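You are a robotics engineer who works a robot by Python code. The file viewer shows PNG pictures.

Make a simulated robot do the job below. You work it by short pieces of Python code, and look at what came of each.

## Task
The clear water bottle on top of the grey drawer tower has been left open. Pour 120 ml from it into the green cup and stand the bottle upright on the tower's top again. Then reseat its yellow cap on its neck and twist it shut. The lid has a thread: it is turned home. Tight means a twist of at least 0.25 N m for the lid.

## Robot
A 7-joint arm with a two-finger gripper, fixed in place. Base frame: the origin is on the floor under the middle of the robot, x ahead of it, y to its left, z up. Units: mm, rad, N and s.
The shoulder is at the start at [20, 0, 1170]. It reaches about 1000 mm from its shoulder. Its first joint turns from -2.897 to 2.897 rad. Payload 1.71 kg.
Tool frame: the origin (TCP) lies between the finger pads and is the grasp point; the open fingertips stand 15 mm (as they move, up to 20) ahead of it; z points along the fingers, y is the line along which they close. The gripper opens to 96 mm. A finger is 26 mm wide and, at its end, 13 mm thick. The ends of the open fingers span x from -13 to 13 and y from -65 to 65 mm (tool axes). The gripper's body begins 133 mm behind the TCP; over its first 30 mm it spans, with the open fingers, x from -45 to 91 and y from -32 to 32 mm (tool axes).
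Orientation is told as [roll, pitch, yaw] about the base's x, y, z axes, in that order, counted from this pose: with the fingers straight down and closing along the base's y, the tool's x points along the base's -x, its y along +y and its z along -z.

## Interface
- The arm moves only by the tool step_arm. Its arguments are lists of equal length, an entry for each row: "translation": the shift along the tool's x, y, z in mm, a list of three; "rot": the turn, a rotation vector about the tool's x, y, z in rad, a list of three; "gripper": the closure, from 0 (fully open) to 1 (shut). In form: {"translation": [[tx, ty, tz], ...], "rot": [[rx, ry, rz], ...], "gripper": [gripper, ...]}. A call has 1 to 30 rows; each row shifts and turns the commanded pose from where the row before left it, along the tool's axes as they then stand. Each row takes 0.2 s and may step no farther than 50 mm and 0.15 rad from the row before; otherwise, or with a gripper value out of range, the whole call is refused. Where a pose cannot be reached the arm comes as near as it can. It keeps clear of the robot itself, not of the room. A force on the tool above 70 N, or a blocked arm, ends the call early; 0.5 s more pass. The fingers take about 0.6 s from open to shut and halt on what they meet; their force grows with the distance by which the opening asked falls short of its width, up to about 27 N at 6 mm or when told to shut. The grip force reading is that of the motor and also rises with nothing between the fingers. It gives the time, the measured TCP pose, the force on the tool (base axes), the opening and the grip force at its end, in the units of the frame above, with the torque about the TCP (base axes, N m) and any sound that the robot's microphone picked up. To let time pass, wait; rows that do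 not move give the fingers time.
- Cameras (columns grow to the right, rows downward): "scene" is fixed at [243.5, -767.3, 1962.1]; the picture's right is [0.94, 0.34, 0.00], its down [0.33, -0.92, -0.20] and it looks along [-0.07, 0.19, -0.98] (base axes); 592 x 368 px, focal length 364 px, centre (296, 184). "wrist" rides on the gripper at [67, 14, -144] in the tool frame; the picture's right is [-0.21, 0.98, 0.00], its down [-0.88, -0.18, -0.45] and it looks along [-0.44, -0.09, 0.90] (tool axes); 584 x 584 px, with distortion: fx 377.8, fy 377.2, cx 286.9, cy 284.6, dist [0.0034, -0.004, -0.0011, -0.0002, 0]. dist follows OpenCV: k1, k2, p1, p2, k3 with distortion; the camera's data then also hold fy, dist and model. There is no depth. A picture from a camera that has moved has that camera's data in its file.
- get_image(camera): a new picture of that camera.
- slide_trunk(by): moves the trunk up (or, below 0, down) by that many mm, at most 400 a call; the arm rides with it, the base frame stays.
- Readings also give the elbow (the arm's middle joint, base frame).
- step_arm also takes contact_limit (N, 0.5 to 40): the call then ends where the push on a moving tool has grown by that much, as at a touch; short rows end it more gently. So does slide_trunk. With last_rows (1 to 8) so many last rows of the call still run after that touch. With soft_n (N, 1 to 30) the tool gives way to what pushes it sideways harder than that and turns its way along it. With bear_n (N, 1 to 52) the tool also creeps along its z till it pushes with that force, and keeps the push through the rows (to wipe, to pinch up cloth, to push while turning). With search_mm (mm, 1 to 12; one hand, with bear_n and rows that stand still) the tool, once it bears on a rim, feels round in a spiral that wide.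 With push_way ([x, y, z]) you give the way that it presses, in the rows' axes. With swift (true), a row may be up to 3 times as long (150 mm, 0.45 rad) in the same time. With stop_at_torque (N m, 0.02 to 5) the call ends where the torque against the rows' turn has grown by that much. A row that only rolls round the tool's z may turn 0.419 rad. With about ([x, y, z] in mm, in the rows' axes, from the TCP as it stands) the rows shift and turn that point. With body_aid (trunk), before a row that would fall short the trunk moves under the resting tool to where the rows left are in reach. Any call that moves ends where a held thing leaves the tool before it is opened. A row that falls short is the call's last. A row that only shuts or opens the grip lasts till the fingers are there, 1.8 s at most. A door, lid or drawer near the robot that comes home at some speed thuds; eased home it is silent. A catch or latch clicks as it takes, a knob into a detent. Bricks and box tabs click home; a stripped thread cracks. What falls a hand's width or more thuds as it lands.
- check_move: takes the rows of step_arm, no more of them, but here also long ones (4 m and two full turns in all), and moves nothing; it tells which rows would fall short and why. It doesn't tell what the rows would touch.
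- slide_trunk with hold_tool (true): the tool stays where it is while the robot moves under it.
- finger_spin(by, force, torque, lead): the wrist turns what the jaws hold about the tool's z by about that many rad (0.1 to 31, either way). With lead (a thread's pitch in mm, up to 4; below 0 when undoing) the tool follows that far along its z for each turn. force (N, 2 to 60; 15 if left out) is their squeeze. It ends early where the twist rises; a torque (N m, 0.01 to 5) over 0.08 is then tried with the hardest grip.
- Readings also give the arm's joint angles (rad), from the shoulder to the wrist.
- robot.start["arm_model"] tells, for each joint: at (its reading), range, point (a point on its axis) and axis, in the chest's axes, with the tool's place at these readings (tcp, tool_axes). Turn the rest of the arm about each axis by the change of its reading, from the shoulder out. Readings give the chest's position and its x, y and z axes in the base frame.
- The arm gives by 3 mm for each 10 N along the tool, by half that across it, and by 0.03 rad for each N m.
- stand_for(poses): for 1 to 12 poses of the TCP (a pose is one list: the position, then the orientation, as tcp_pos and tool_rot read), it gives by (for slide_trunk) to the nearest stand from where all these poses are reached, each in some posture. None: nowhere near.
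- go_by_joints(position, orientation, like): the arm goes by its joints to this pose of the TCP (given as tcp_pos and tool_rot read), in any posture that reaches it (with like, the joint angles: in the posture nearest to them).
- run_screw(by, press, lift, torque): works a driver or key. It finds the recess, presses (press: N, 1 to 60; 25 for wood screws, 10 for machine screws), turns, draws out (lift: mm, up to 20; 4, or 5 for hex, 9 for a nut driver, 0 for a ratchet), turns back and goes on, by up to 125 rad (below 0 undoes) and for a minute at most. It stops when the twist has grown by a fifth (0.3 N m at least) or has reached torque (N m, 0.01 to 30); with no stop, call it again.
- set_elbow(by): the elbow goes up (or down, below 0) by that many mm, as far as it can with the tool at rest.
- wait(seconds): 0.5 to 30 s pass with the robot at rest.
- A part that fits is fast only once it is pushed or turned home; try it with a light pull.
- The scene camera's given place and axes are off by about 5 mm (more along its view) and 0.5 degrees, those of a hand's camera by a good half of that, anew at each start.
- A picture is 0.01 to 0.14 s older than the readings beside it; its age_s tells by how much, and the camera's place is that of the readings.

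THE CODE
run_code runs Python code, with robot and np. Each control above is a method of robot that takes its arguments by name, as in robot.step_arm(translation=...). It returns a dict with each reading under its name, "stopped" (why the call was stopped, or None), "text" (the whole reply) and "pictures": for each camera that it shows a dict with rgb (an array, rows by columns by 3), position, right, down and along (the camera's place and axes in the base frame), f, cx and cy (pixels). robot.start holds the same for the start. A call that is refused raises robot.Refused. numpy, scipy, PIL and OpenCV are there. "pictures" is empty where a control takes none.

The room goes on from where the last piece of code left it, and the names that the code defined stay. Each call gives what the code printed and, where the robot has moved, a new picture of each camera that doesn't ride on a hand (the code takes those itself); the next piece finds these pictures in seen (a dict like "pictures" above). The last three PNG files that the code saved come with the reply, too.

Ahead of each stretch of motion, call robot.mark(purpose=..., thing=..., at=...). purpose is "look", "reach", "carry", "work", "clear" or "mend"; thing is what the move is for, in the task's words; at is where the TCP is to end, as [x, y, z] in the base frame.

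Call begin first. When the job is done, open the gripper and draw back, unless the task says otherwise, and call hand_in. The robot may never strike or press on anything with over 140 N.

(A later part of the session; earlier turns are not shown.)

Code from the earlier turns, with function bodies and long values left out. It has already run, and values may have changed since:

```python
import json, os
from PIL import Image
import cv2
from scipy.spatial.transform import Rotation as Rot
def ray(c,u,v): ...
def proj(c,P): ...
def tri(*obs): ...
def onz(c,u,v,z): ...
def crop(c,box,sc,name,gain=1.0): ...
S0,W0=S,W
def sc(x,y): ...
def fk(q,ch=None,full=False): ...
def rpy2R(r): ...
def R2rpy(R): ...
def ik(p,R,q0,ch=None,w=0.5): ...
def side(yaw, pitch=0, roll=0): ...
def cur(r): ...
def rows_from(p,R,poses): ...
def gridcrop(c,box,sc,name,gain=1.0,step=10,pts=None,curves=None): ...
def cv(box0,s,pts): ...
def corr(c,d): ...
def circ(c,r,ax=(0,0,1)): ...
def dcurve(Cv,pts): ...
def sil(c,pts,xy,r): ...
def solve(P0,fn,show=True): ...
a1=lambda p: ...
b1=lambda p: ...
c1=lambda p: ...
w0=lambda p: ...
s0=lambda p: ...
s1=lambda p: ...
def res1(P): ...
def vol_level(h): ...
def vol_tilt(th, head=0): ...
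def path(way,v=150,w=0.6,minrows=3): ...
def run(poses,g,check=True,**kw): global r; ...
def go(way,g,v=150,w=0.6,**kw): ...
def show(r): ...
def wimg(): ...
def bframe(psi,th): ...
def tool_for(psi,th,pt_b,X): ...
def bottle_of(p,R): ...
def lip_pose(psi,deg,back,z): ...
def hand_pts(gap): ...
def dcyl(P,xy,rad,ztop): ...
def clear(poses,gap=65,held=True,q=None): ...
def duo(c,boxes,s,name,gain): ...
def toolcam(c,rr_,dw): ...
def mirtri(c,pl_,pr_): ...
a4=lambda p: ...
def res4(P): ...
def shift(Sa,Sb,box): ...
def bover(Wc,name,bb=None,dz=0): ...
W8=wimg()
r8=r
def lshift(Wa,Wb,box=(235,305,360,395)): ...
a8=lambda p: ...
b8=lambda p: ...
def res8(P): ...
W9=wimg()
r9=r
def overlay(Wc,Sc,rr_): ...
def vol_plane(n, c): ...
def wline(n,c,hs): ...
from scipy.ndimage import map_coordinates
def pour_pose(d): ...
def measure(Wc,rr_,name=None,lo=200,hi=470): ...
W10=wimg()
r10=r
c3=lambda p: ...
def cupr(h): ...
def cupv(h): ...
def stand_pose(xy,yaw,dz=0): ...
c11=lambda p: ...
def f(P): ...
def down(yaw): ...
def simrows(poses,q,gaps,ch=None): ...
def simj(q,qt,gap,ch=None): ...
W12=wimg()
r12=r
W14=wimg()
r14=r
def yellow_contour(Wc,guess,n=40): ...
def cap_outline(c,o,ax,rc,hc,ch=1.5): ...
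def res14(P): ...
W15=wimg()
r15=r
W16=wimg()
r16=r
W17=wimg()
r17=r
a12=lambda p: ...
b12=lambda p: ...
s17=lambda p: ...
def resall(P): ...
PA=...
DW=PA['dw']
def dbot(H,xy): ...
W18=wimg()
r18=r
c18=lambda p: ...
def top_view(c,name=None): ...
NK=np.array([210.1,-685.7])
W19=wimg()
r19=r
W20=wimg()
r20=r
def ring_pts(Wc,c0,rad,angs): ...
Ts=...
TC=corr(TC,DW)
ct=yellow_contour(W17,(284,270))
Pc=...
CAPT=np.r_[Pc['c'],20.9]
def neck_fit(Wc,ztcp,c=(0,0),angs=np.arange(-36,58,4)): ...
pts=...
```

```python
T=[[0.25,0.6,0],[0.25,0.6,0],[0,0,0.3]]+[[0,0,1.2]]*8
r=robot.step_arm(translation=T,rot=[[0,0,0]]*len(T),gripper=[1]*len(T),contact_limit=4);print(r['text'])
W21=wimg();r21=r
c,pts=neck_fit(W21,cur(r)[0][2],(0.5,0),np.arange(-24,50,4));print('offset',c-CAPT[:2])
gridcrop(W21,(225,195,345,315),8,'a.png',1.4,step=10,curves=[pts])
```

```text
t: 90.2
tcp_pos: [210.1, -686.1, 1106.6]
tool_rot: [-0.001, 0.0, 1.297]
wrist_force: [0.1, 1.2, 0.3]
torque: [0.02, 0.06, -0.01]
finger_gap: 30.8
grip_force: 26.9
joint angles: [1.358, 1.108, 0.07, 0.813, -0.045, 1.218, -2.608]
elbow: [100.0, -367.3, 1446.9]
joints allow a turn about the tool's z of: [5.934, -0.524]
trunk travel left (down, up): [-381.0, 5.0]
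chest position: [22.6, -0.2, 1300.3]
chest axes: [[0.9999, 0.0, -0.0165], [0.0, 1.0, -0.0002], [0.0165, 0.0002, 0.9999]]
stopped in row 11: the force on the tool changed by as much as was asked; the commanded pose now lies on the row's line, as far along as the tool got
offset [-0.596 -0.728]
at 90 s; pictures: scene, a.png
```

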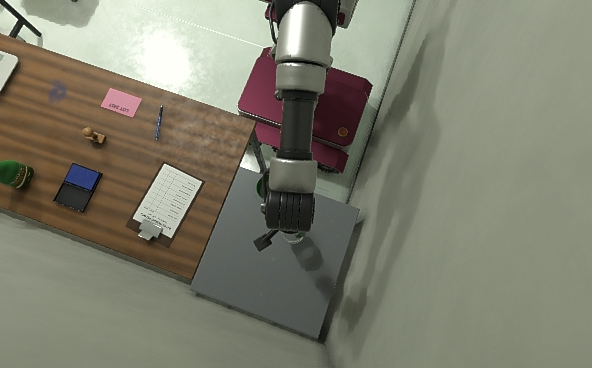

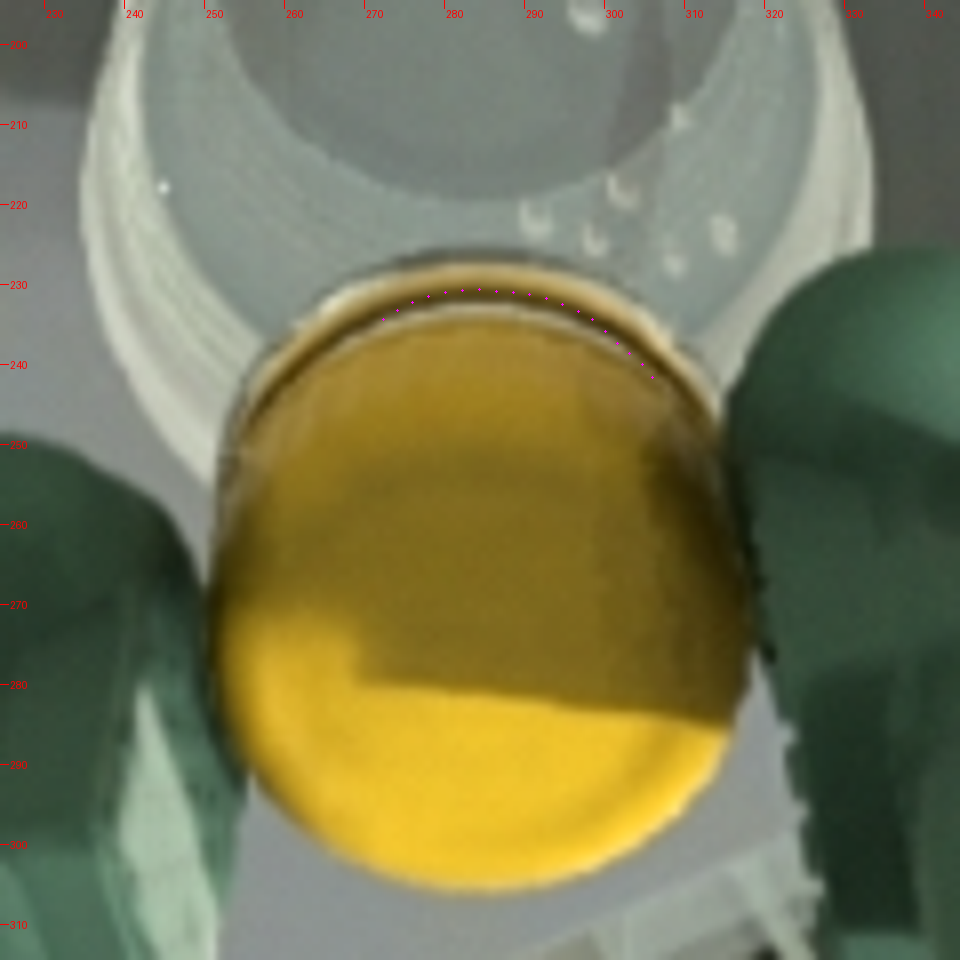

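```python
robot.mark(purpose='work',thing='twist the yellow cap shut',at=[210,-686,1103])
S21=robot.get_image(camera='scene')['pictures']['scene']
ang=[0,0,0.08,0.16,0.24]+[0.3]*7+[0.2,0.1]
r=robot.step_arm(translation=[[0,0,0]]*len(ang),rot=[[0,0,a] for a in ang],gripper=[1]*len(ang),bear_n=10,stop_at_torque=0.2);print(r['text'])
W22=wimg();r22=r
duo(W21,[(200,130,370,320)],4,'t1.png',1.3);duo(W22,[(200,130,370,320)],4,'t2.png',1.3)
def pair(a,b_,name):
    i,j=Image.open(a),Image.open(b_);o=Image.new('RGB',(i.width+j.width,i.height));o.paste(i,(0,0));o.paste(j,(i.width,0));o.save(name);os.remove(a);os.remove(b_)
pair('t1.png','t2.png','a.png')
```

```text
t: 93.4
tcp_pos: [211.1, -687.4, 1104.2]
tool_rot: [0.002, -0.002, -1.581]
wrist_force: [0.0, 0.9, 10.7]
torque: [0.01, 0.0, 0.07]
finger_gap: 30.8
grip_force: 27.1
joint angles: [1.185, 1.14, -0.415, 0.813, 0.419, 1.246, 0.073]
elbow: [143.2, -360.1, 1440.4]
joints allow a turn about the tool's z of: [2.967, -3.491]
trunk travel left (down, up): [-381.0, 5.0]
chest position: [21.2, 0.9, 1301.3]
chest axes: [[0.9999, 0.0, -0.0166], [0.0, 1.0, -0.0004], [0.0166, 0.0004, 0.9999]]
at 93 s; pictures: scene, a.png
```

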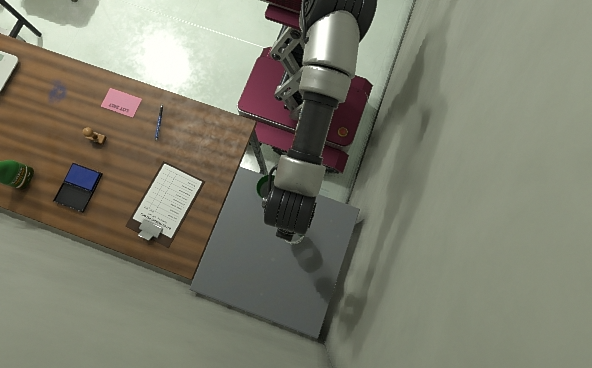

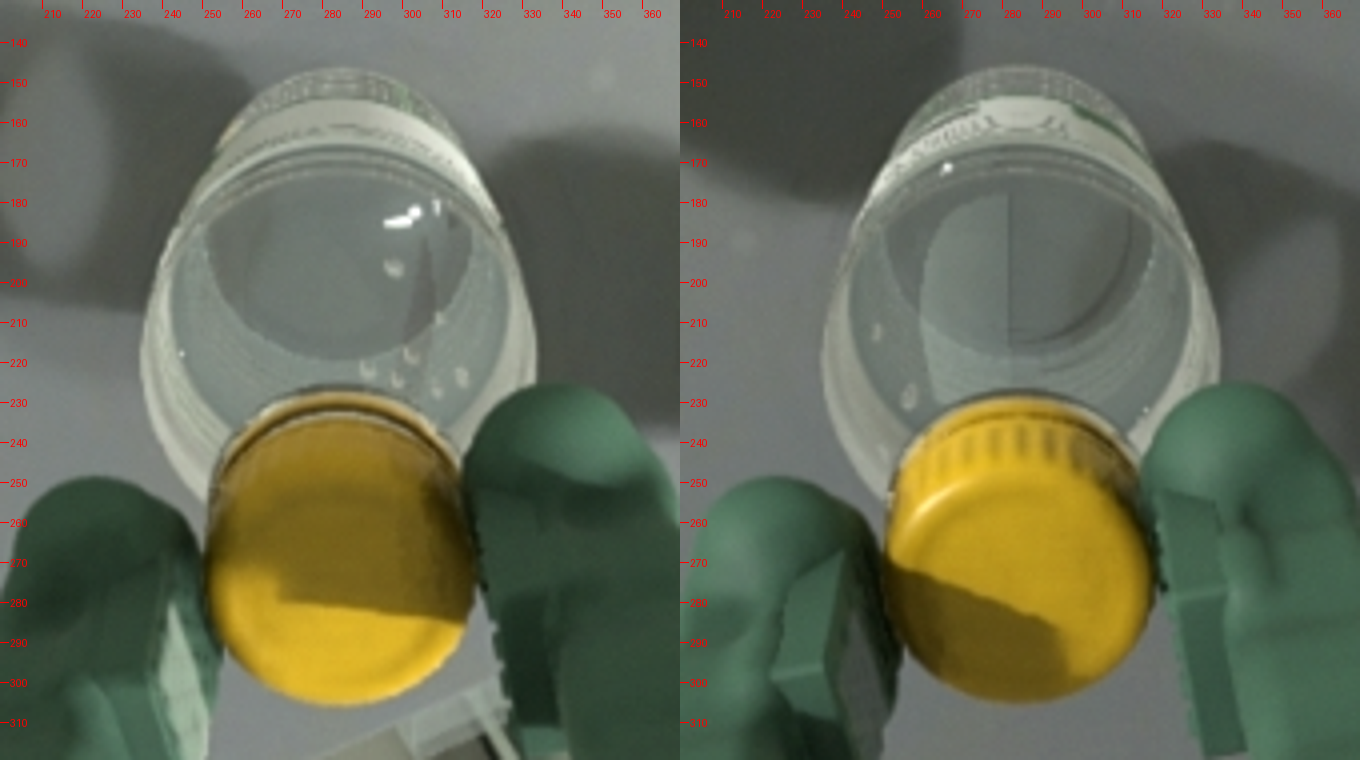

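```python
def unwrap(c,xy):
    az=np.radians(np.arange(0,360,0.33));z_=np.arange(1000,935,-0.4);Az,Z=np.meshgrid(az,z_)
    X=np.c_[xy[0]+32.1*np.cos(Az).ravel(),xy[1]+32.1*np.sin(Az).ravel(),Z.ravel()]
    uv=proj(c,X).astype(np.float32);I=cv2.remap(c['rgb'],uv[:,0].reshape(Az.shape),uv[:,1].reshape(Az.shape),cv2.INTER_CUBIC)
    vis=(np.cos(Az)*(c['position'][0]-xy[0])+np.sin(Az)*(c['position'][1]-xy[1]))>32.1
    return I*vis[...,None]
def camat(Wc,p,R):
    o=dict(TC);o['rgb']=Wc['rgb'];o['position']=p+R@TC['position']
    for k in ('right','down','along'): o[k]=R@TC[k]
    return o
U=[unwrap(corr(corr(W12,DW),PA['e12']),PA['b2']),unwrap(corr(corr(W14,DW),PA['e14']),PA['b2'])]
for Wc,rr_ in ((W21,r21),(W22,r22)):
    p_,R_=cur(rr_);U.append(unwrap(camat(Wc,p_,R_),p_[:2]+(R_@CAPT)[:2]))
Image.fromarray(np.vstack(U)).save('a.png')
```

```text
at 93 s; pictures: a.png
```

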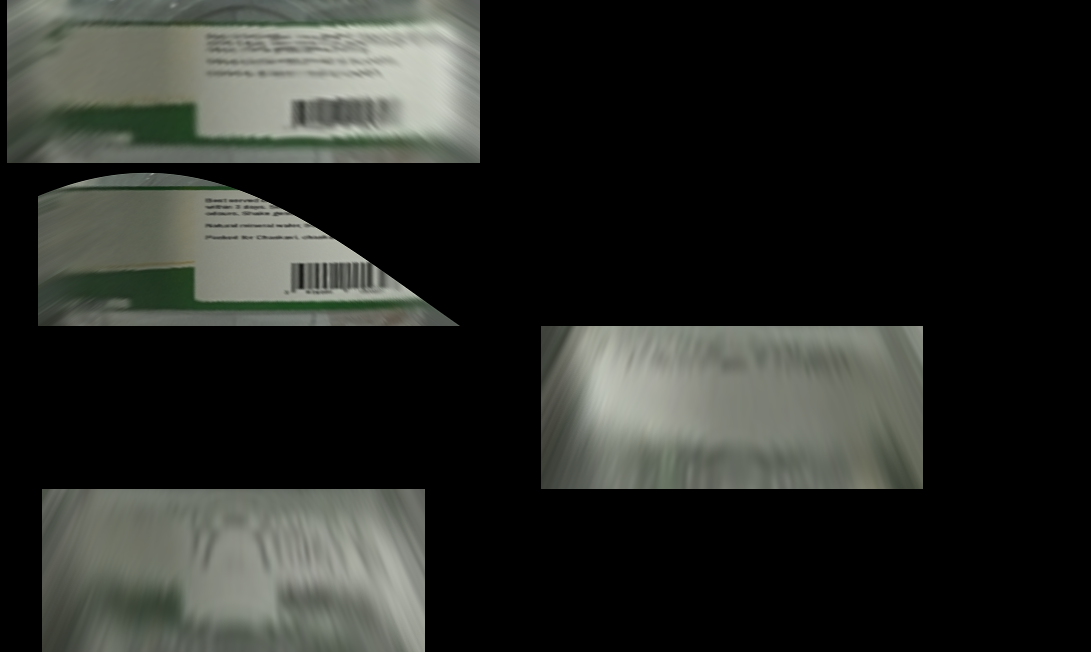

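```python
ang=[0,0.08,0.15]+[0.2]*12+[0.12,0.05]
print(sum(ang))
r=robot.step_arm(translation=[[0,0,0]]*len(ang),rot=[[0,0,a] for a in ang],gripper=[1]*len(ang),bear_n=20,stop_at_torque=0.28);print(r['text'])
W23=wimg();r23=r
duo(W22,[(200,130,370,320)],4,'t1.png',1.3);duo(W23,[(200,130,370,320)],4,'t2.png',1.3);pair('t1.png','t2.png','a.png')
p_,R_=cur(r);U.append(unwrap(camat(W23,p_,R_),p_[:2]+(R_@CAPT)[:2]));Image.fromarray(np.vstack(U)).save('b.png')
```

```text
2.8000000000000003
t: 97.3
tcp_pos: [209.4, -686.9, 1103.2]
tool_rot: [0.003, 0.011, 1.914]
wrist_force: [0.5, -0.1, 20.1]
torque: [-0.09, 0.16, 0.12]
finger_gap: 30.8
grip_force: 26.7
joint angles: [1.061, 1.213, -0.808, 0.827, 0.792, 1.319, 2.724]
elbow: [183.8, -350.5, 1416.4]
joints allow a turn about the tool's z of: [0.175, -6.283]
trunk travel left (down, up): [-381.0, 5.0]
chest position: [21.5, 2.1, 1301.6]
chest axes: [[0.9999, 0.0, -0.0161], [0.0, 1.0, -0.0013], [0.0161, 0.0013, 0.9999]]
at 97 s; pictures: scene, a.png, b.png
```

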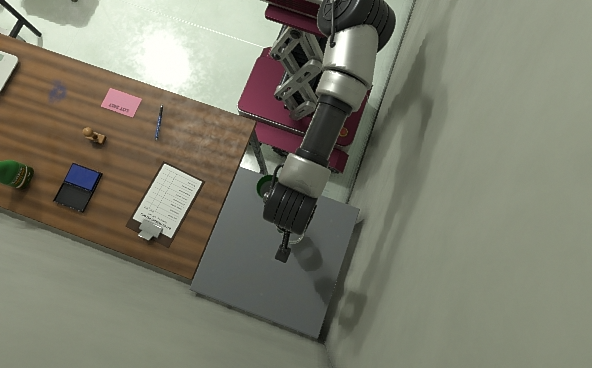

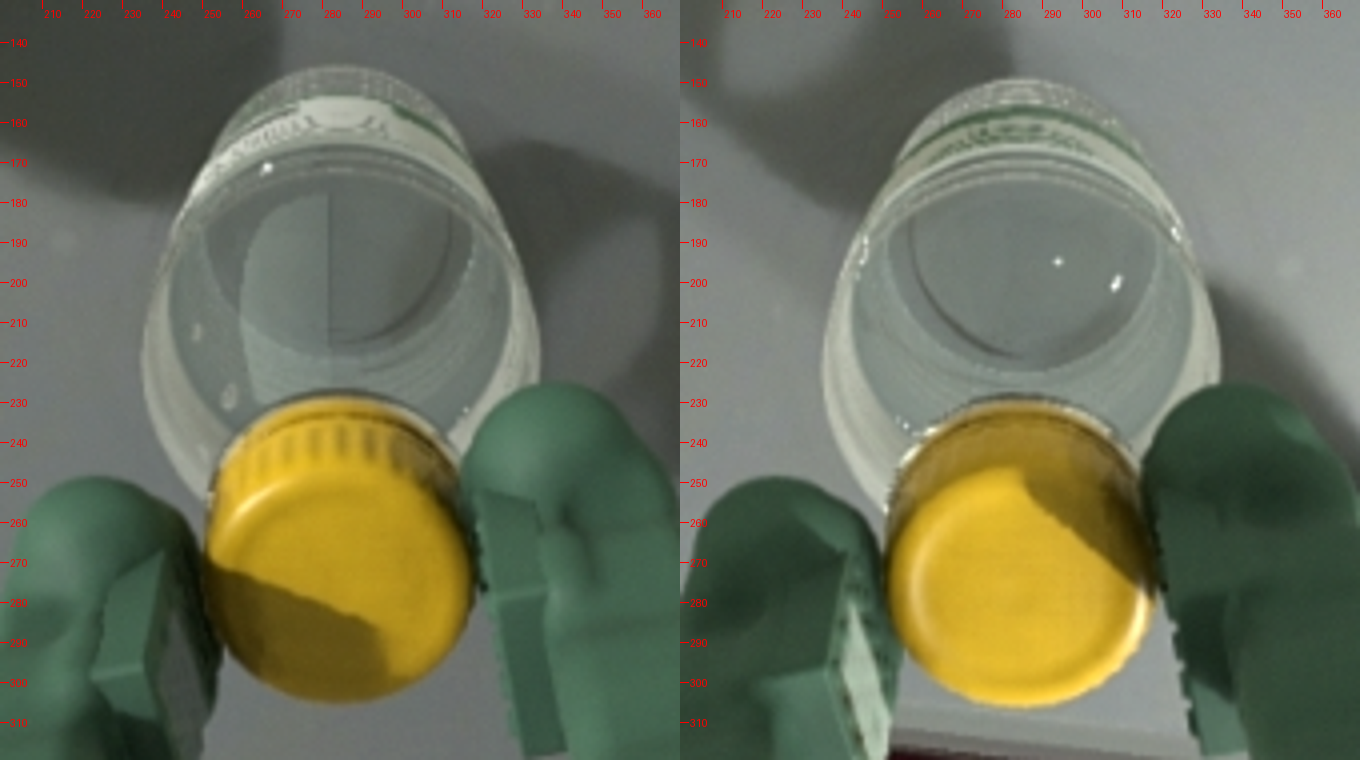

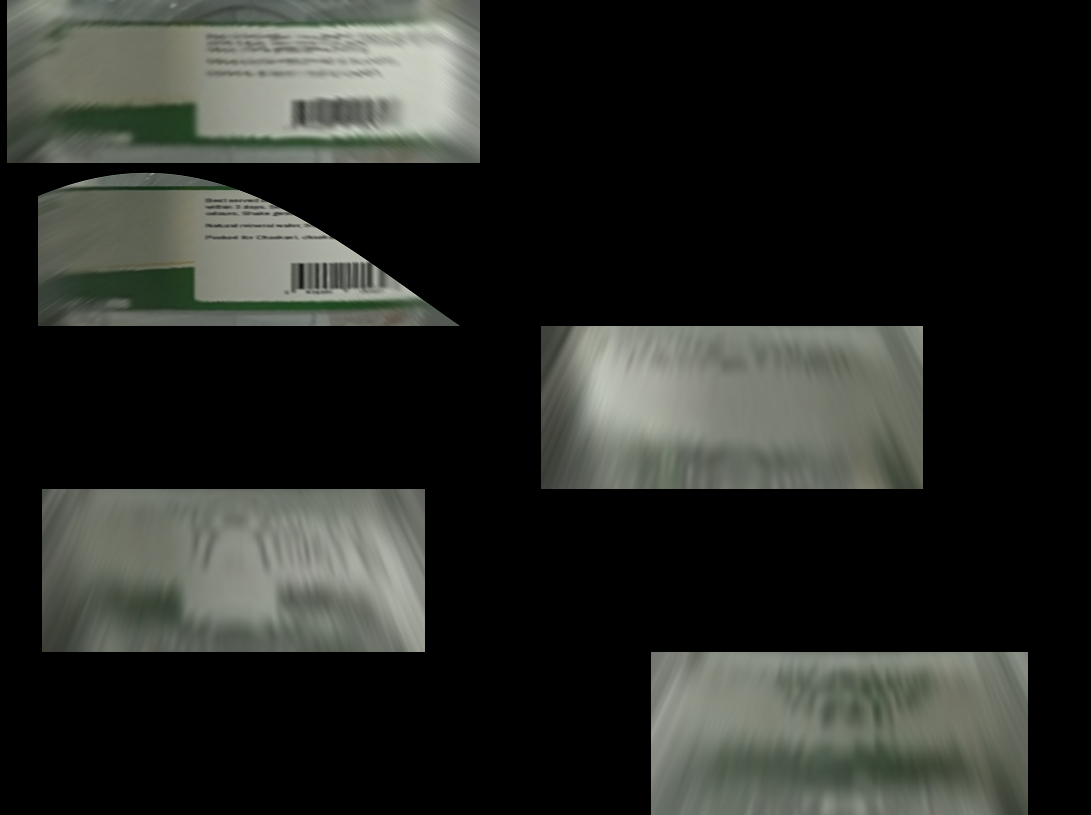

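```python
robot.mark(purpose='work',thing='twist the yellow cap shut',at=[210,-686,1102])
p_,R_=cur(r)
lev=Rot.from_matrix(R_.T@down(R2rpy(R_)[2])).as_rotvec();print(lev)
r=robot.step_arm(translation=[[0,0,-2.5],[0,0,-2.7],[0,0,0],[0,0,0]],rot=[[0,0,0]]*4,gripper=[1,1,0.55,0.55]);show(r)
if r['finger_gap']>39:
    p_,R_=cur(r);lev=Rot.from_matrix(R_.T@down(R2rpy(R_)[2])).as_rotvec();print(lev)
    ang=[-0.15,-0.3,-0.4,-0.4,-0.4,-0.4,-0.3,-0.15]
    r=robot.step_arm(translation=[[0,0,0]]*len(ang),rot=[[0,0,a] for a in ang],gripper=[0.55]*len(ang));print(r['text'])
W24=wimg();r24=r
duo(W23,[(200,130,370,320)],4,'t1.png',1.3);duo(W24,[(200,130,370,320)],4,'t2.png',1.3);pair('t1.png','t2.png','a.png')
p_,R_=cur(r);U.append(unwrap(camat(W24,p_,R_),p_[:2]+(R_@CAPT)[:2]));Image.fromarray(np.vstack(U)).save('b.png')
```

```text
[ 0.003 -0.011 -0.   ]
{'t': 98.7, 'stopped': None, 'tcp_pos': [209.3, -687.0, 1097.4], 'tool_rot': [-0.006, 0.003, 1.901], 'wrist_force': [0.6, -0.3, 1.3], 'mean force': [-0.15, -0.08, 0.04], 'torque': [-0.01, -0.01, 0.03], 'finger_gap': 42.9, 'grip_force': 0.0, 'joint angles': [1.066, 1.218, -0.803, 0.829, 0.794, 1.323, 2.731], 'elbow': [180.5, -354.4, 1412.4]}
[-0.006 -0.003  0.   ]
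t: 100.8
tcp_pos: [209.6, -687.3, 1097.3]
tool_rot: [0.005, -0.001, -1.879]
wrist_force: [0.6, 0.6, -0.2]
torque: [-0.01, 0.02, -0.03]
finger_gap: 42.9
grip_force: 0.0
joint angles: [1.19, 1.134, -0.389, 0.838, 0.396, 1.218, 0.377]
elbow: [145.6, -357.9, 1436.6]
joints allow a turn about the tool's z of: [2.793, -3.665]
trunk travel left (down, up): [-381.0, 5.0]
chest position: [21.7, -0.2, 1300.3]
chest axes: [[0.9999, 0.0, -0.0164], [0.0, 1.0, 0.0002], [0.0164, -0.0002, 0.9999]]
at 101 s; pictures: scene, a.png, b.png
```

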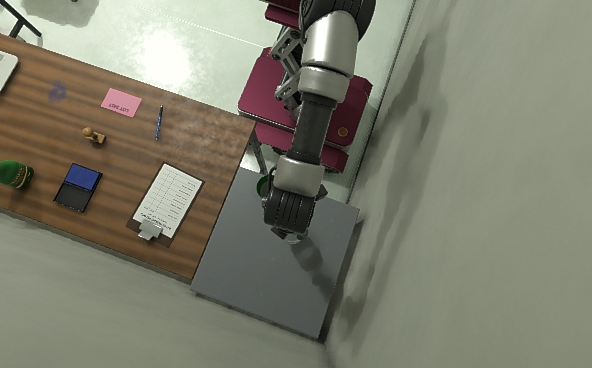

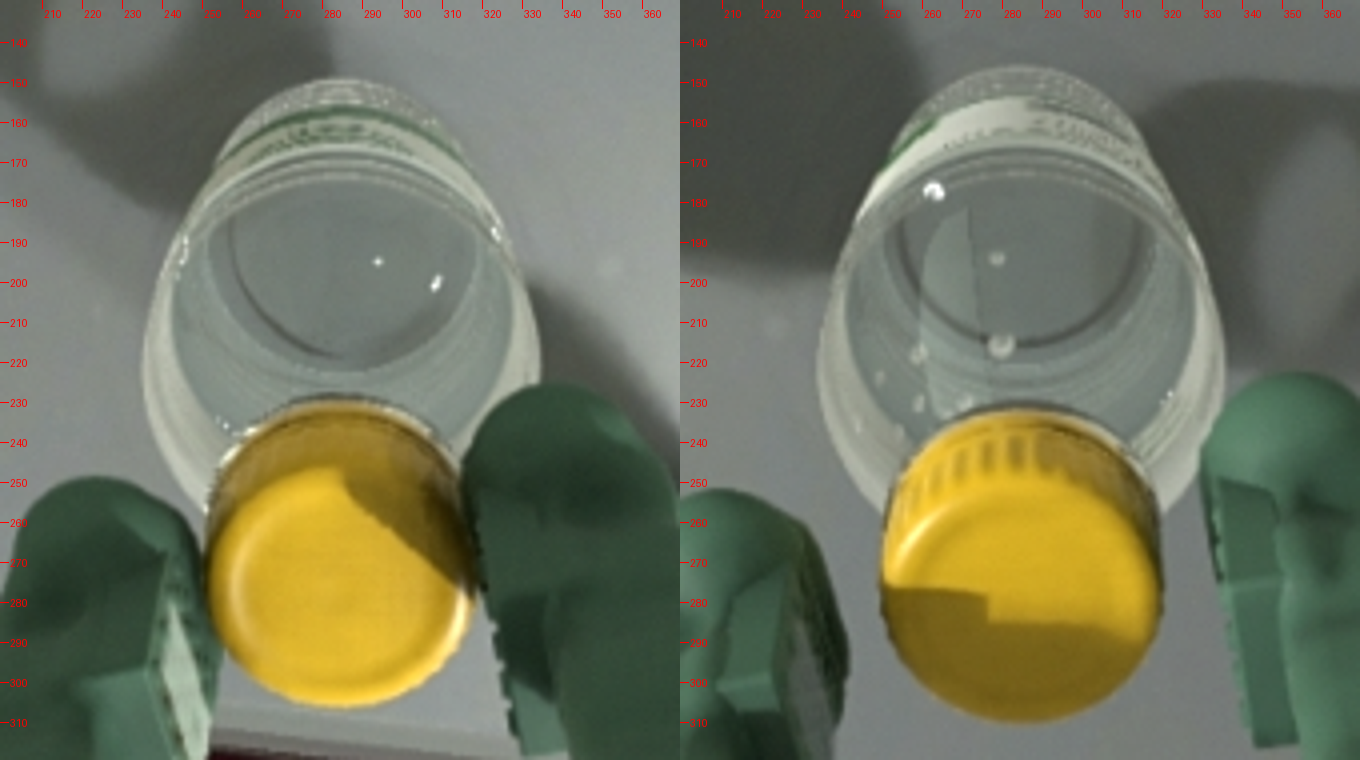

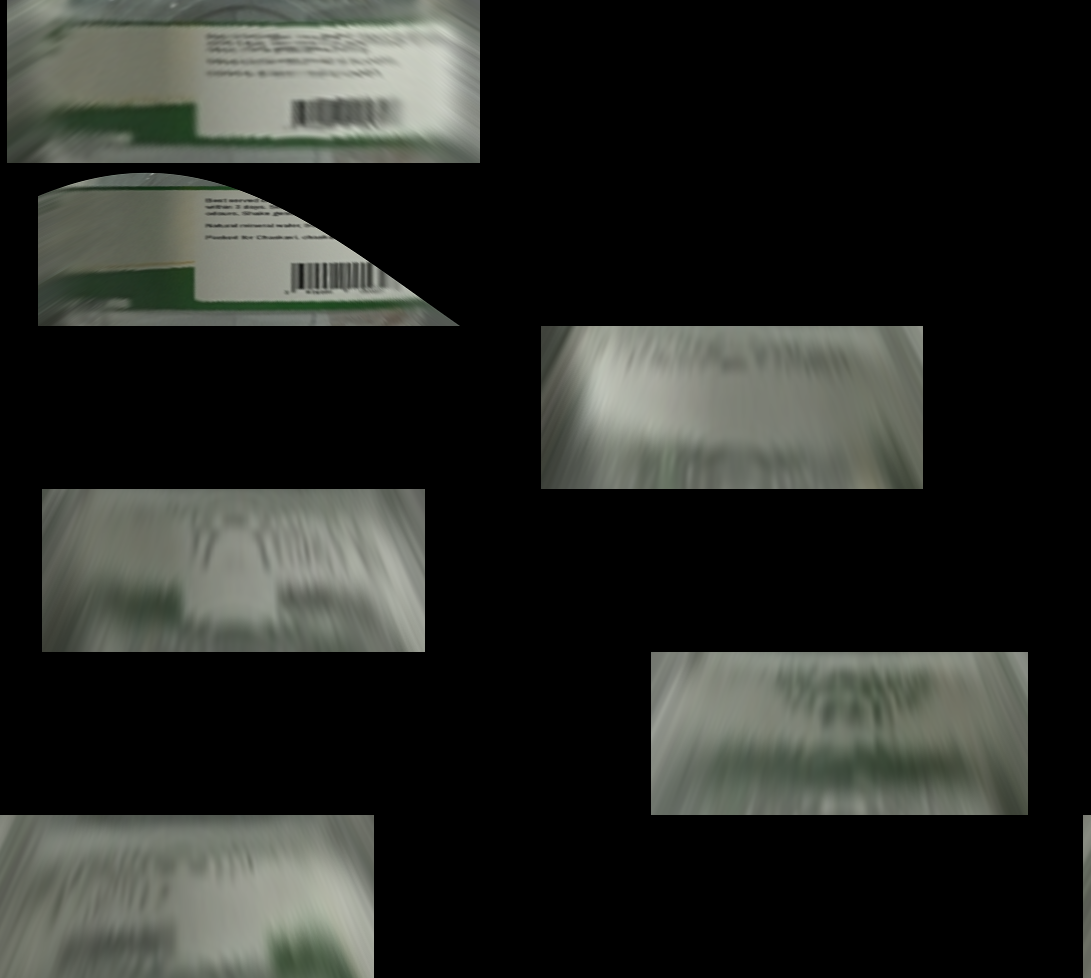

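```python
ct=yellow_contour(W24,(285,275),n=60)
keep=ct[:,1]>258
Pq=solve(dict(c=[0,0,15]),lambda P:dict(a=dcurve(cap_outline(TC,np.array(P['c']),np.array([0,0,-1.]),PA['rc'],PA['hc']),ct[keep])))
for Wc in (W17,W22,W23):
    c_=yellow_contour(Wc,(284,272),n=60);k=c_[:,1]>258
    print(solve(dict(c=[0,0,20]),lambda P:dict(a=dcurve(cap_outline(TC,np.array(P['c']),np.array([0,0,-1.]),PA['rc'],PA['hc']),c_[k])),False))
for z_ in (14,15,16): print(z_,solve(dict(c=[0,0]),lambda P:dict(a=dcurve(cap_outline(TC,np.r_[P['c'],z_],np.array([0,0,-1.]),PA['rc'],PA['hc']),ct[keep])),False),CAPT)
gridcrop(W24,(225,195,345,315),8,'a.png',1.3,step=10,curves=[ct[keep]])
```

```text
c [-0.3 -0.6 17.3] +- [0.5 0.1 0.9]
{'a': 0.57}
{'c': array([-1.125, -0.849, 23.063])}
{'c': array([-4.108, -1.583, 28.677])}
{'c': array([-4.068, -1.654, 27.524])}
14 {'c': array([ 1.6  , -0.153])} [ 0.284 -0.579 20.9  ]
15 {'c': array([ 1.021, -0.283])} [ 0.284 -0.579 20.9  ]
16 {'c': array([ 0.445, -0.411])} [ 0.284 -0.579 20.9  ]
at 101 s; pictures: a.png
```

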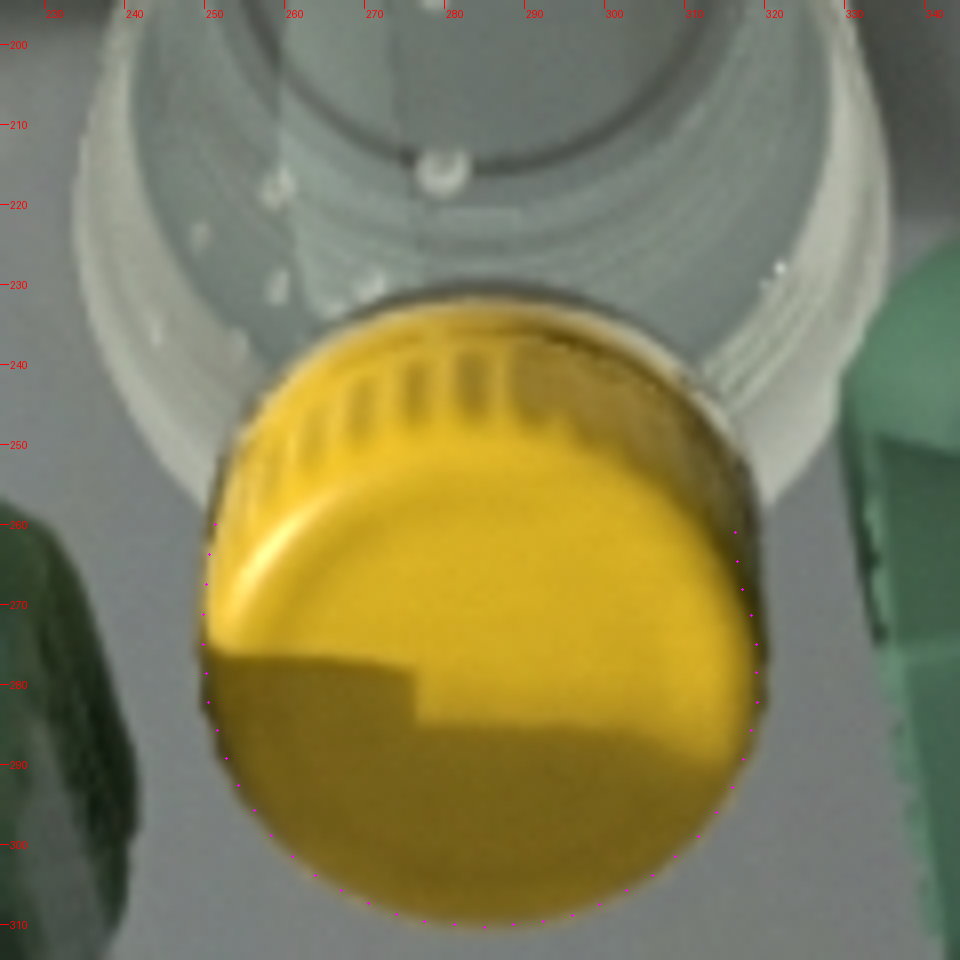

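```python
r=robot.step_arm(translation=[[0.3,0.15,-2.4],[0.2,0.1,-2.2],[0,0,0],[0,0,0]],rot=[[0,0,0]]*4,gripper=[0.55,0.55,0.62,1]);show(r)
W25=wimg();r25=r
r=robot.step_arm(translation=[[0,0,0]]*5,rot=[[0,0,0]]*5,gripper=[1]*5,bear_n=40);print(r['text'])
W26=wimg();r26=r
duo(W25,[(200,130,370,320)],4,'t1.png',1.3);duo(W26,[(200,130,370,320)],4,'t2.png',1.3);pair('t1.png','t2.png','a.png')
```

```text
{'t': 102.0, 'stopped': None, 'tcp_pos': [209.9, -687.2, 1103.7], 'tool_rot': [0.004, -0.003, -1.881], 'wrist_force': [0.8, 0.8, 0.9], 'mean force': [0.24, 0.09, 0.44], 'torque': [0.0, -0.06, -0.02], 'finger_gap': 31.5, 'grip_force': 26.2, 'joint angles': [1.19, 1.129, -0.391, 0.836, 0.394, 1.225, 0.38], 'elbow': [148.5, -354.7, 1440.5]}
t: 103.5
tcp_pos: [210.5, -686.1, 1093.8]
tool_rot: [0.003, -0.014, -1.88]
wrist_force: [-1.1, 2.9, 25.4]
mean force: [-0.15, 1.08, 22.41]
torque: [0.03, 0.09, 0.06]
finger_gap: 28.9
grip_force: 26.3
joint angles: [1.185, 1.14, -0.391, 0.845, 0.393, 1.201, 0.38]
elbow: [146.9, -357.9, 1438.6]
joints allow a turn about the tool's z of: [2.793, -3.84]
trunk travel left (down, up): [-381.0, 5.0]
chest position: [20.9, 2.0, 1299.9]
chest axes: [[0.9999, 0.0, -0.0159], [0.0, 1.0, -0.0014], [0.0159, 0.0014, 0.9999]]
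at 104 s; pictures: scene, a.png
```

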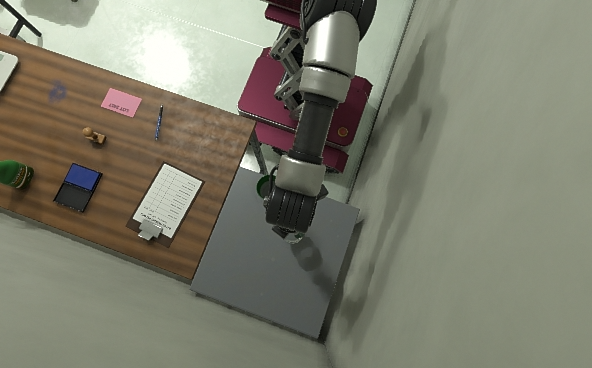

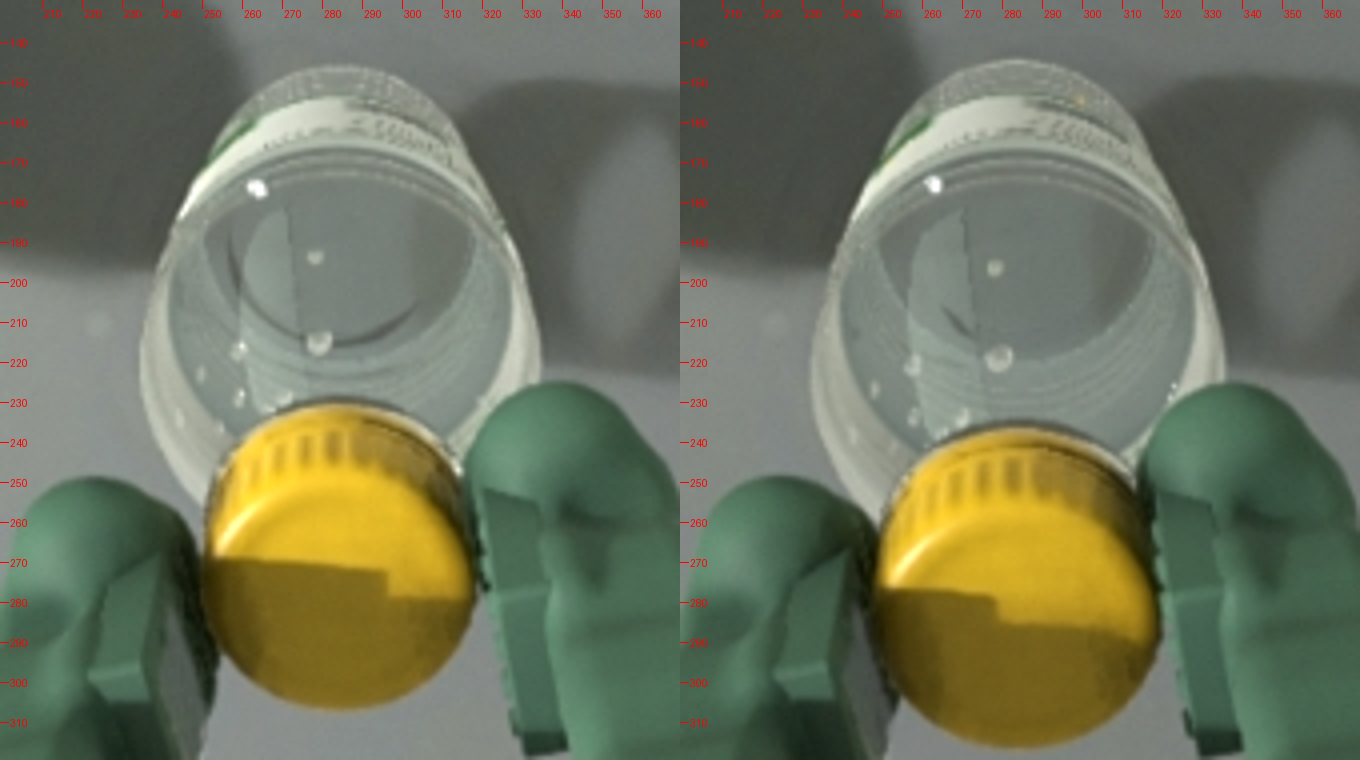

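```python
r=robot.step_arm(translation=[[0,0,0]]*3,rot=[[0,0,0]]*3,gripper=[1]*3,bear_n=34);print(r['text'])
W27=wimg();r27=r
duo(W26,[(225,200,345,330)],5,'t1.png',1.4);duo(W27,[(225,200,345,330)],5,'t2.png',1.4);pair('t1.png','t2.png','a.png')
```

```text
t: 104.3
tcp_pos: [209.1, -687.3, 1093.1]
tool_rot: [0.008, -0.016, -1.879]
wrist_force: [0.0, 3.9, 34.9]
mean force: [-0.95, 3.23, 30.25]
torque: [0.05, 0.02, -0.01]
finger_gap: 28.9
grip_force: 27.0
joint angles: [1.189, 1.141, -0.387, 0.843, 0.394, 1.194, 0.377]
elbow: [147.3, -359.7, 1435.3]
joints allow a turn about the tool's z of: [2.793, -3.84]
trunk travel left (down, up): [-381.0, 5.0]
chest position: [20.9, 2.7, 1300.7]
chest axes: [[0.9999, 0.0, -0.0157], [0.0, 1.0, -0.0025], [0.0157, 0.0025, 0.9999]]
at 104 s; pictures: scene, a.png
```

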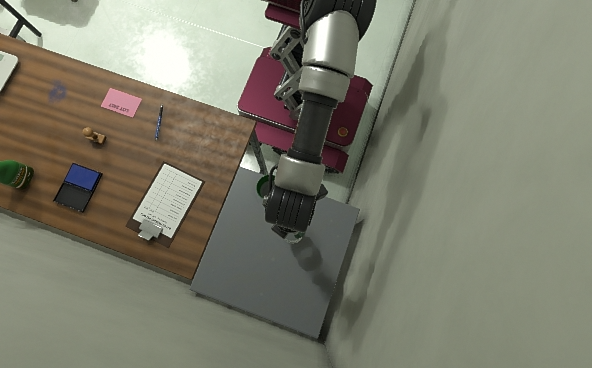

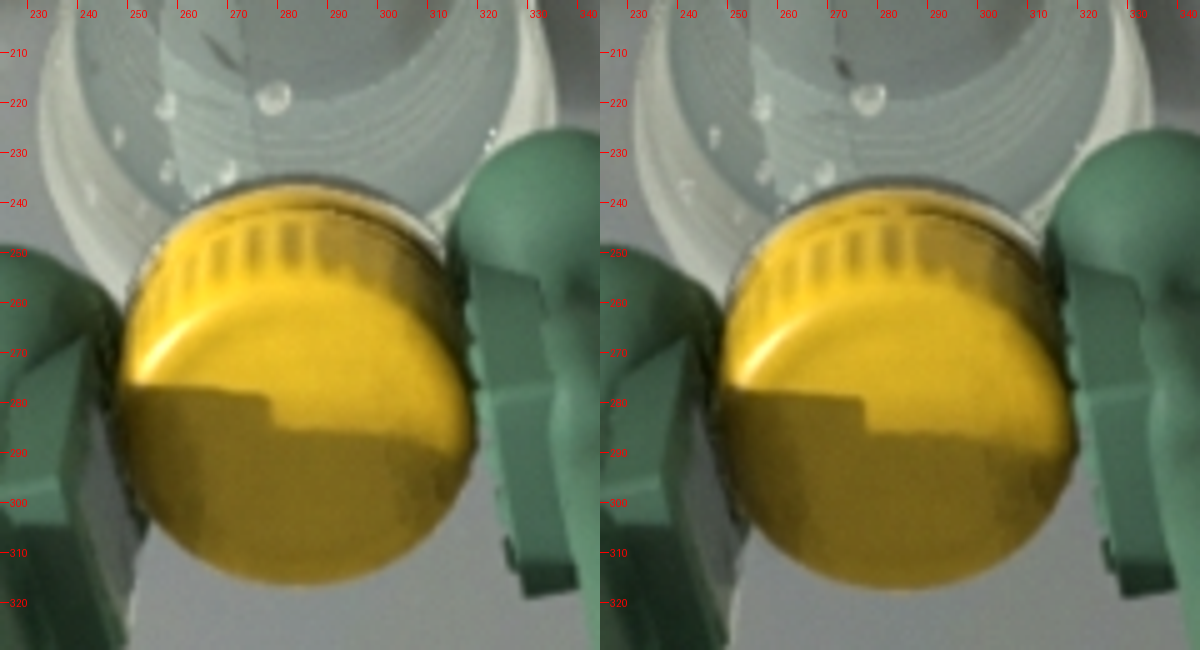

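```python
p_,R_=cur(r);d=(R_.T@np.array([0,0.55,0]));d[2]=0
ang=[0,0,0.03]+[0.05]*14
T=[d.tolist()]*2+[[0,0,0]]*(len(ang)-2)
r=robot.step_arm(translation=T,rot=[[0,0,a] for a in ang],gripper=[1]*len(ang),bear_n=35,stop_at_torque=0.32);print(r['text'])
W28=wimg();r28=r
duo(W27,[(215,135,355,330)],5,'t1.png',1.4);duo(W28,[(215,135,355,330)],5,'t2.png',1.4);pair('t1.png','t2.png','a.png')
```

```text
t: 111.2
tcp_pos: [210.2, -686.4, 1091.9]
tool_rot: [0.015, -0.007, -2.596]
wrist_force: [-1.8, 1.1, 35.5]
torque: [0.17, 0.17, 0.3]
finger_gap: 28.9
grip_force: 27.3
joint angles: [1.147, 1.159, -0.504, 0.846, 0.508, 1.215, 1.047]
elbow: [161.6, -358.5, 1431.1]
joints allow a turn about the tool's z of: [2.094, -4.538]
trunk travel left (down, up): [-381.0, 5.0]
chest position: [20.9, 2.5, 1300.7]
chest axes: [[0.9999, 0.0, -0.0156], [0.0, 1.0, -0.0024], [0.0156, 0.0024, 0.9999]]
at 111 s; pictures: scene, a.png
```

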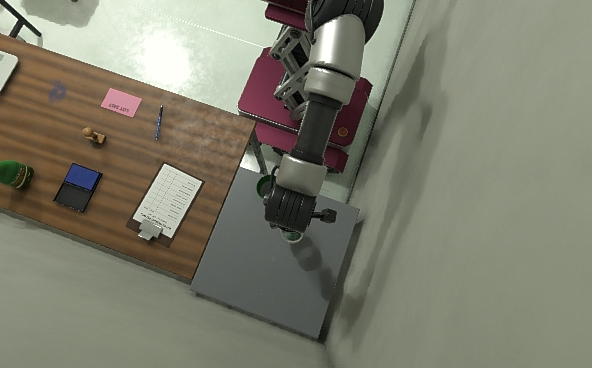

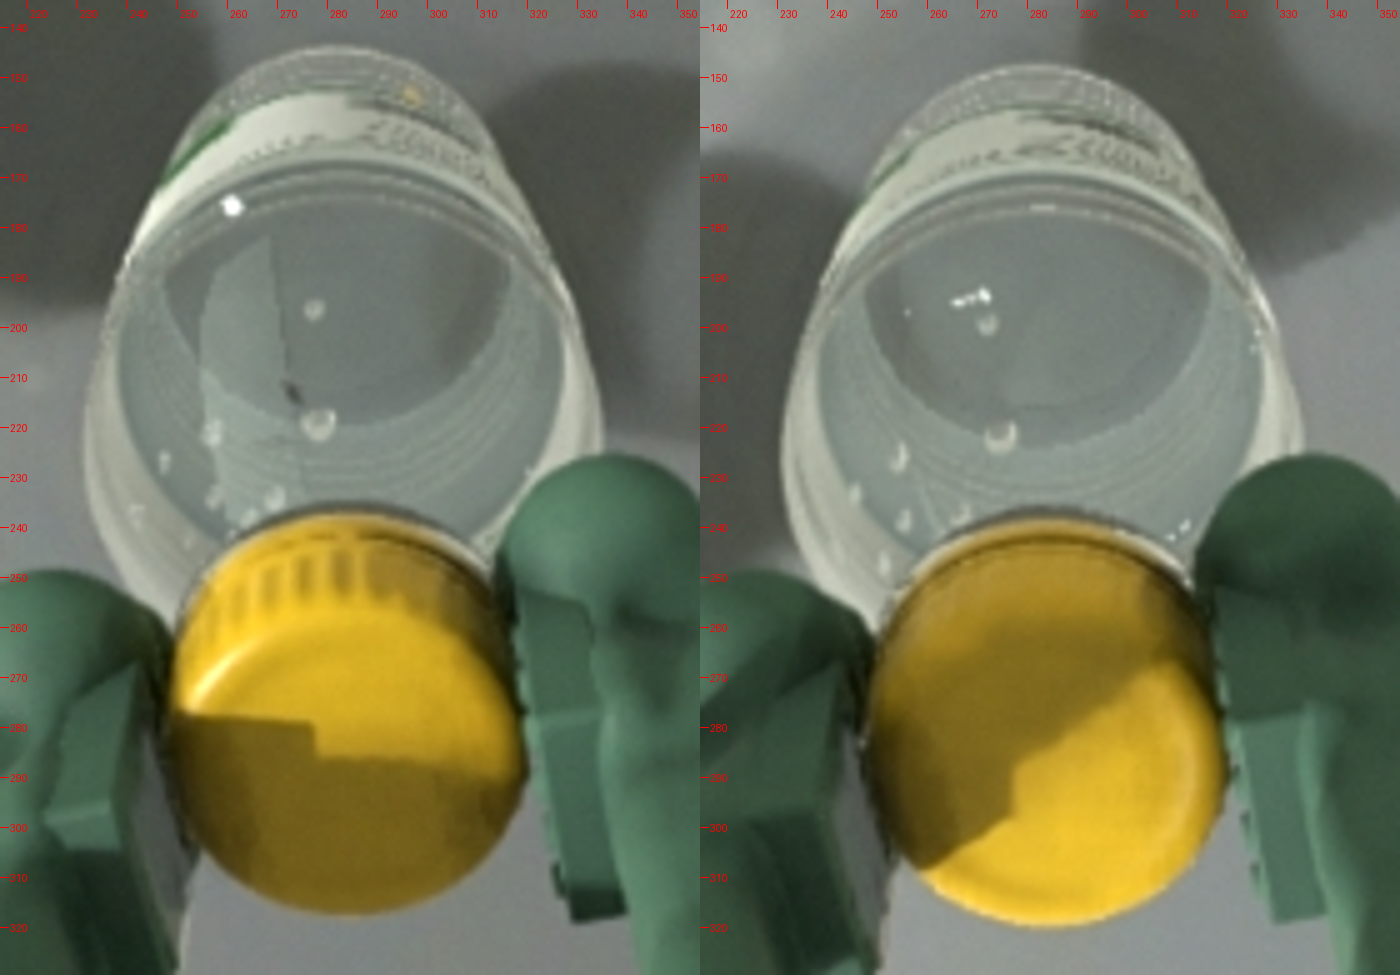

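```python
ang=[0,0,0.03]+[0.05]*6
r=robot.step_arm(translation=[[0,0,0]]*len(ang),rot=[[0,0,a] for a in ang],gripper=[1]*len(ang),bear_n=45,stop_at_torque=0.2);print(r['text'])
W29=wimg();r29=r
duo(W28,[(215,135,355,330)],5,'t1.png',1.4);duo(W29,[(215,135,355,330)],5,'t2.png',1.4);pair('t1.png','t2.png','a.png')
```

```text
t: 113.3
tcp_pos: [208.0, -687.6, 1091.6]
tool_rot: [0.025, 0.003, -2.923]
wrist_force: [-0.8, -0.6, 45.4]
torque: [0.06, 0.09, 0.39]
finger_gap: 29.6
grip_force: 27.0
joint angles: [1.133, 1.169, -0.555, 0.845, 0.56, 1.218, 1.353]
elbow: [164.2, -356.9, 1429.6]
joints allow a turn about the tool's z of: [1.745, -4.887]
trunk travel left (down, up): [-381.0, 5.0]
chest position: [20.7, 3.1, 1300.7]
chest axes: [[0.9999, 0.0, -0.0155], [0.0, 1.0, -0.0029], [0.0155, 0.0029, 0.9999]]
at 113 s; pictures: scene, a.png
```

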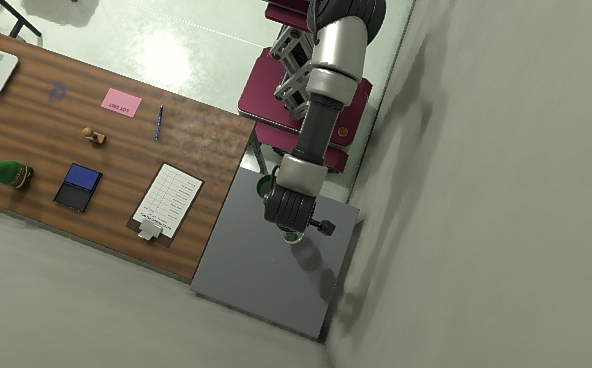

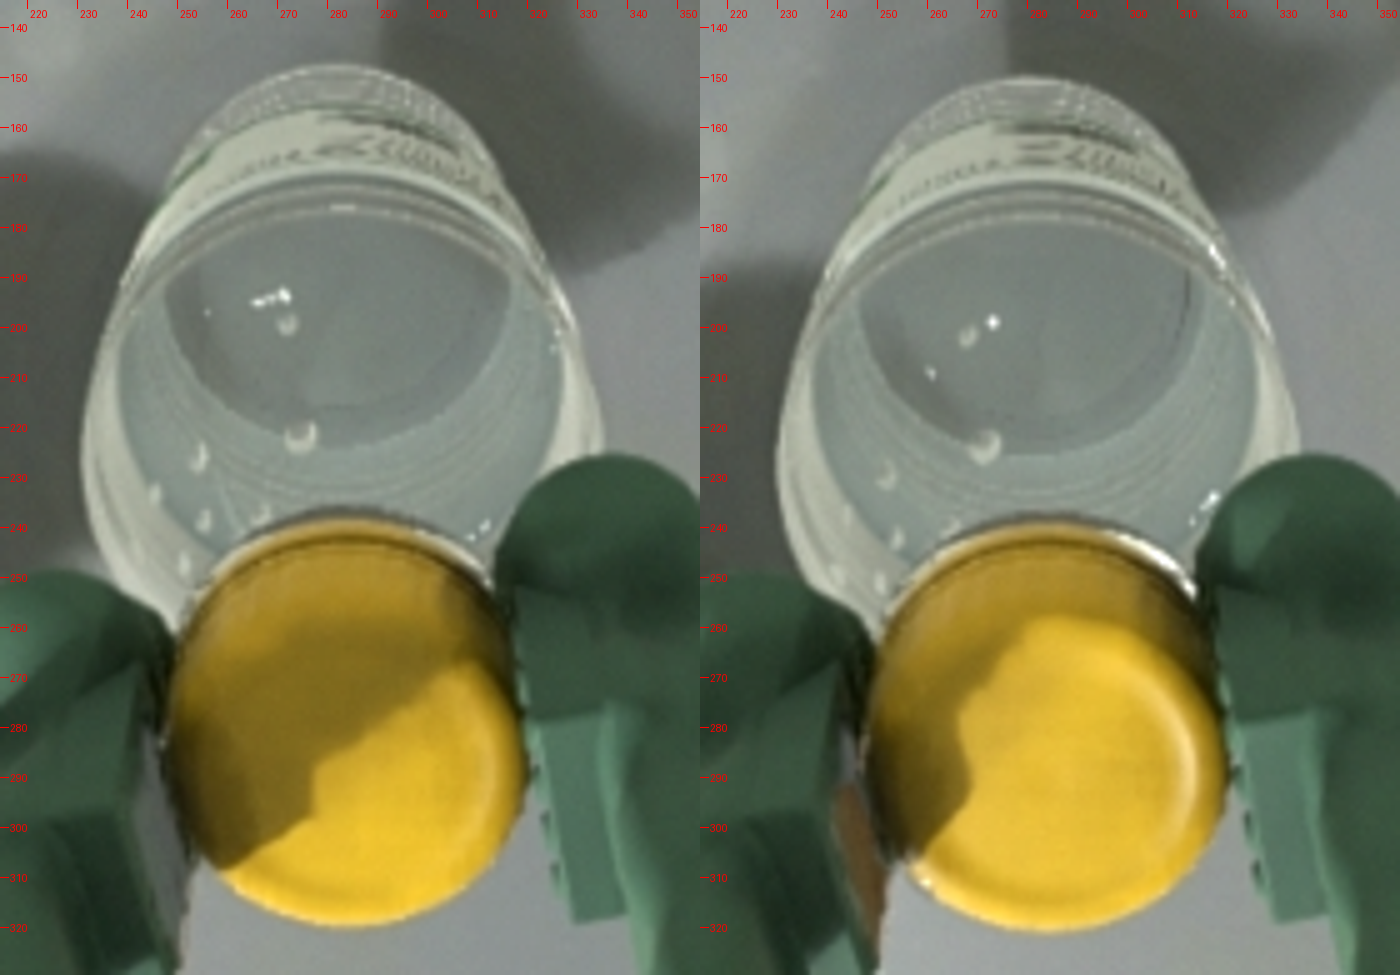

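```python
import matplotlib; matplotlib.use('Agg'); import matplotlib.pyplot as plt
fig,ax=plt.subplots(2,1,figsize=(11,8))
for nm,Wc in (('27',W27),('28',W28),('29',W29)):
    c_=yellow_contour(Wc,(284,283),n=60);k=c_[:,1]>290
    c=solve(dict(c=[0,0]),lambda P:dict(a=dcurve(cap_outline(TC,np.r_[P['c'],10.5],np.array([0,0,-1.]),PA['rc'],PA['hc']),c_[k])),False)['c']
    az=np.radians(np.arange(-50,70,0.5));g=Wc['rgb'][...,:2].astype(float).mean(2);sig=0
    for z_ in np.arange(2.5,8.1,0.5):
        uv=proj(TC,np.c_[c[0]+15.2*np.cos(az),c[1]+15.2*np.sin(az),np.full(az.size,z_)]);sig=sig+np.log(map_coordinates(g,[uv[:,1],uv[:,0]],order=3))
    from scipy.ndimage import gaussian_filter1d as gf
    hp=gf(sig,2)-gf(sig,12);hp/=hp.std();ax[0].plot(np.degrees(az),hp,label=nm)
    ph=np.sum(hp*np.exp(-1j*30*az));print(nm,c,'rib phase deg',np.degrees(np.angle(ph))/30,abs(ph)/len(az),[(n_,round(abs(np.sum(hp*np.exp(-1j*n_*az)))/len(az),2)) for n_ in (24,28,30,32,36)])
ax[0].legend()
# drop azimuths on the shoulder
for nm,pts in (('27',[(318,424),(314,309),(212,434)]),('28',[(300,436),(288,324),(198,456)]),('29',[(284,447),(268,336),(187,475)])):
    uv=cv((215,135),5,pts);print(nm,uv.round(1).tolist())
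ax[1].imshow(np.hstack([np.clip(Wc['rgb'][230:275,245:325].astype(float)*g_,0,255).astype(np.uint8) for Wc,g_ in ((W27,1),(W28,1.7),(W29,1.6))]),interpolation='bicubic')
fig.tight_layout();fig.savefig('a.png')
```

```text
Traceback (most recent call last):
  File "code63", line 2, in <module>
    import matplotlib; matplotlib.use('Agg'); import matplotlib.pyplot as plt
    ^^^^^^^^^^^^^^^^^
ModuleNotFoundError: No module named 'matplotlib'
at 113 s; pictures: none, as the robot has not moved
```

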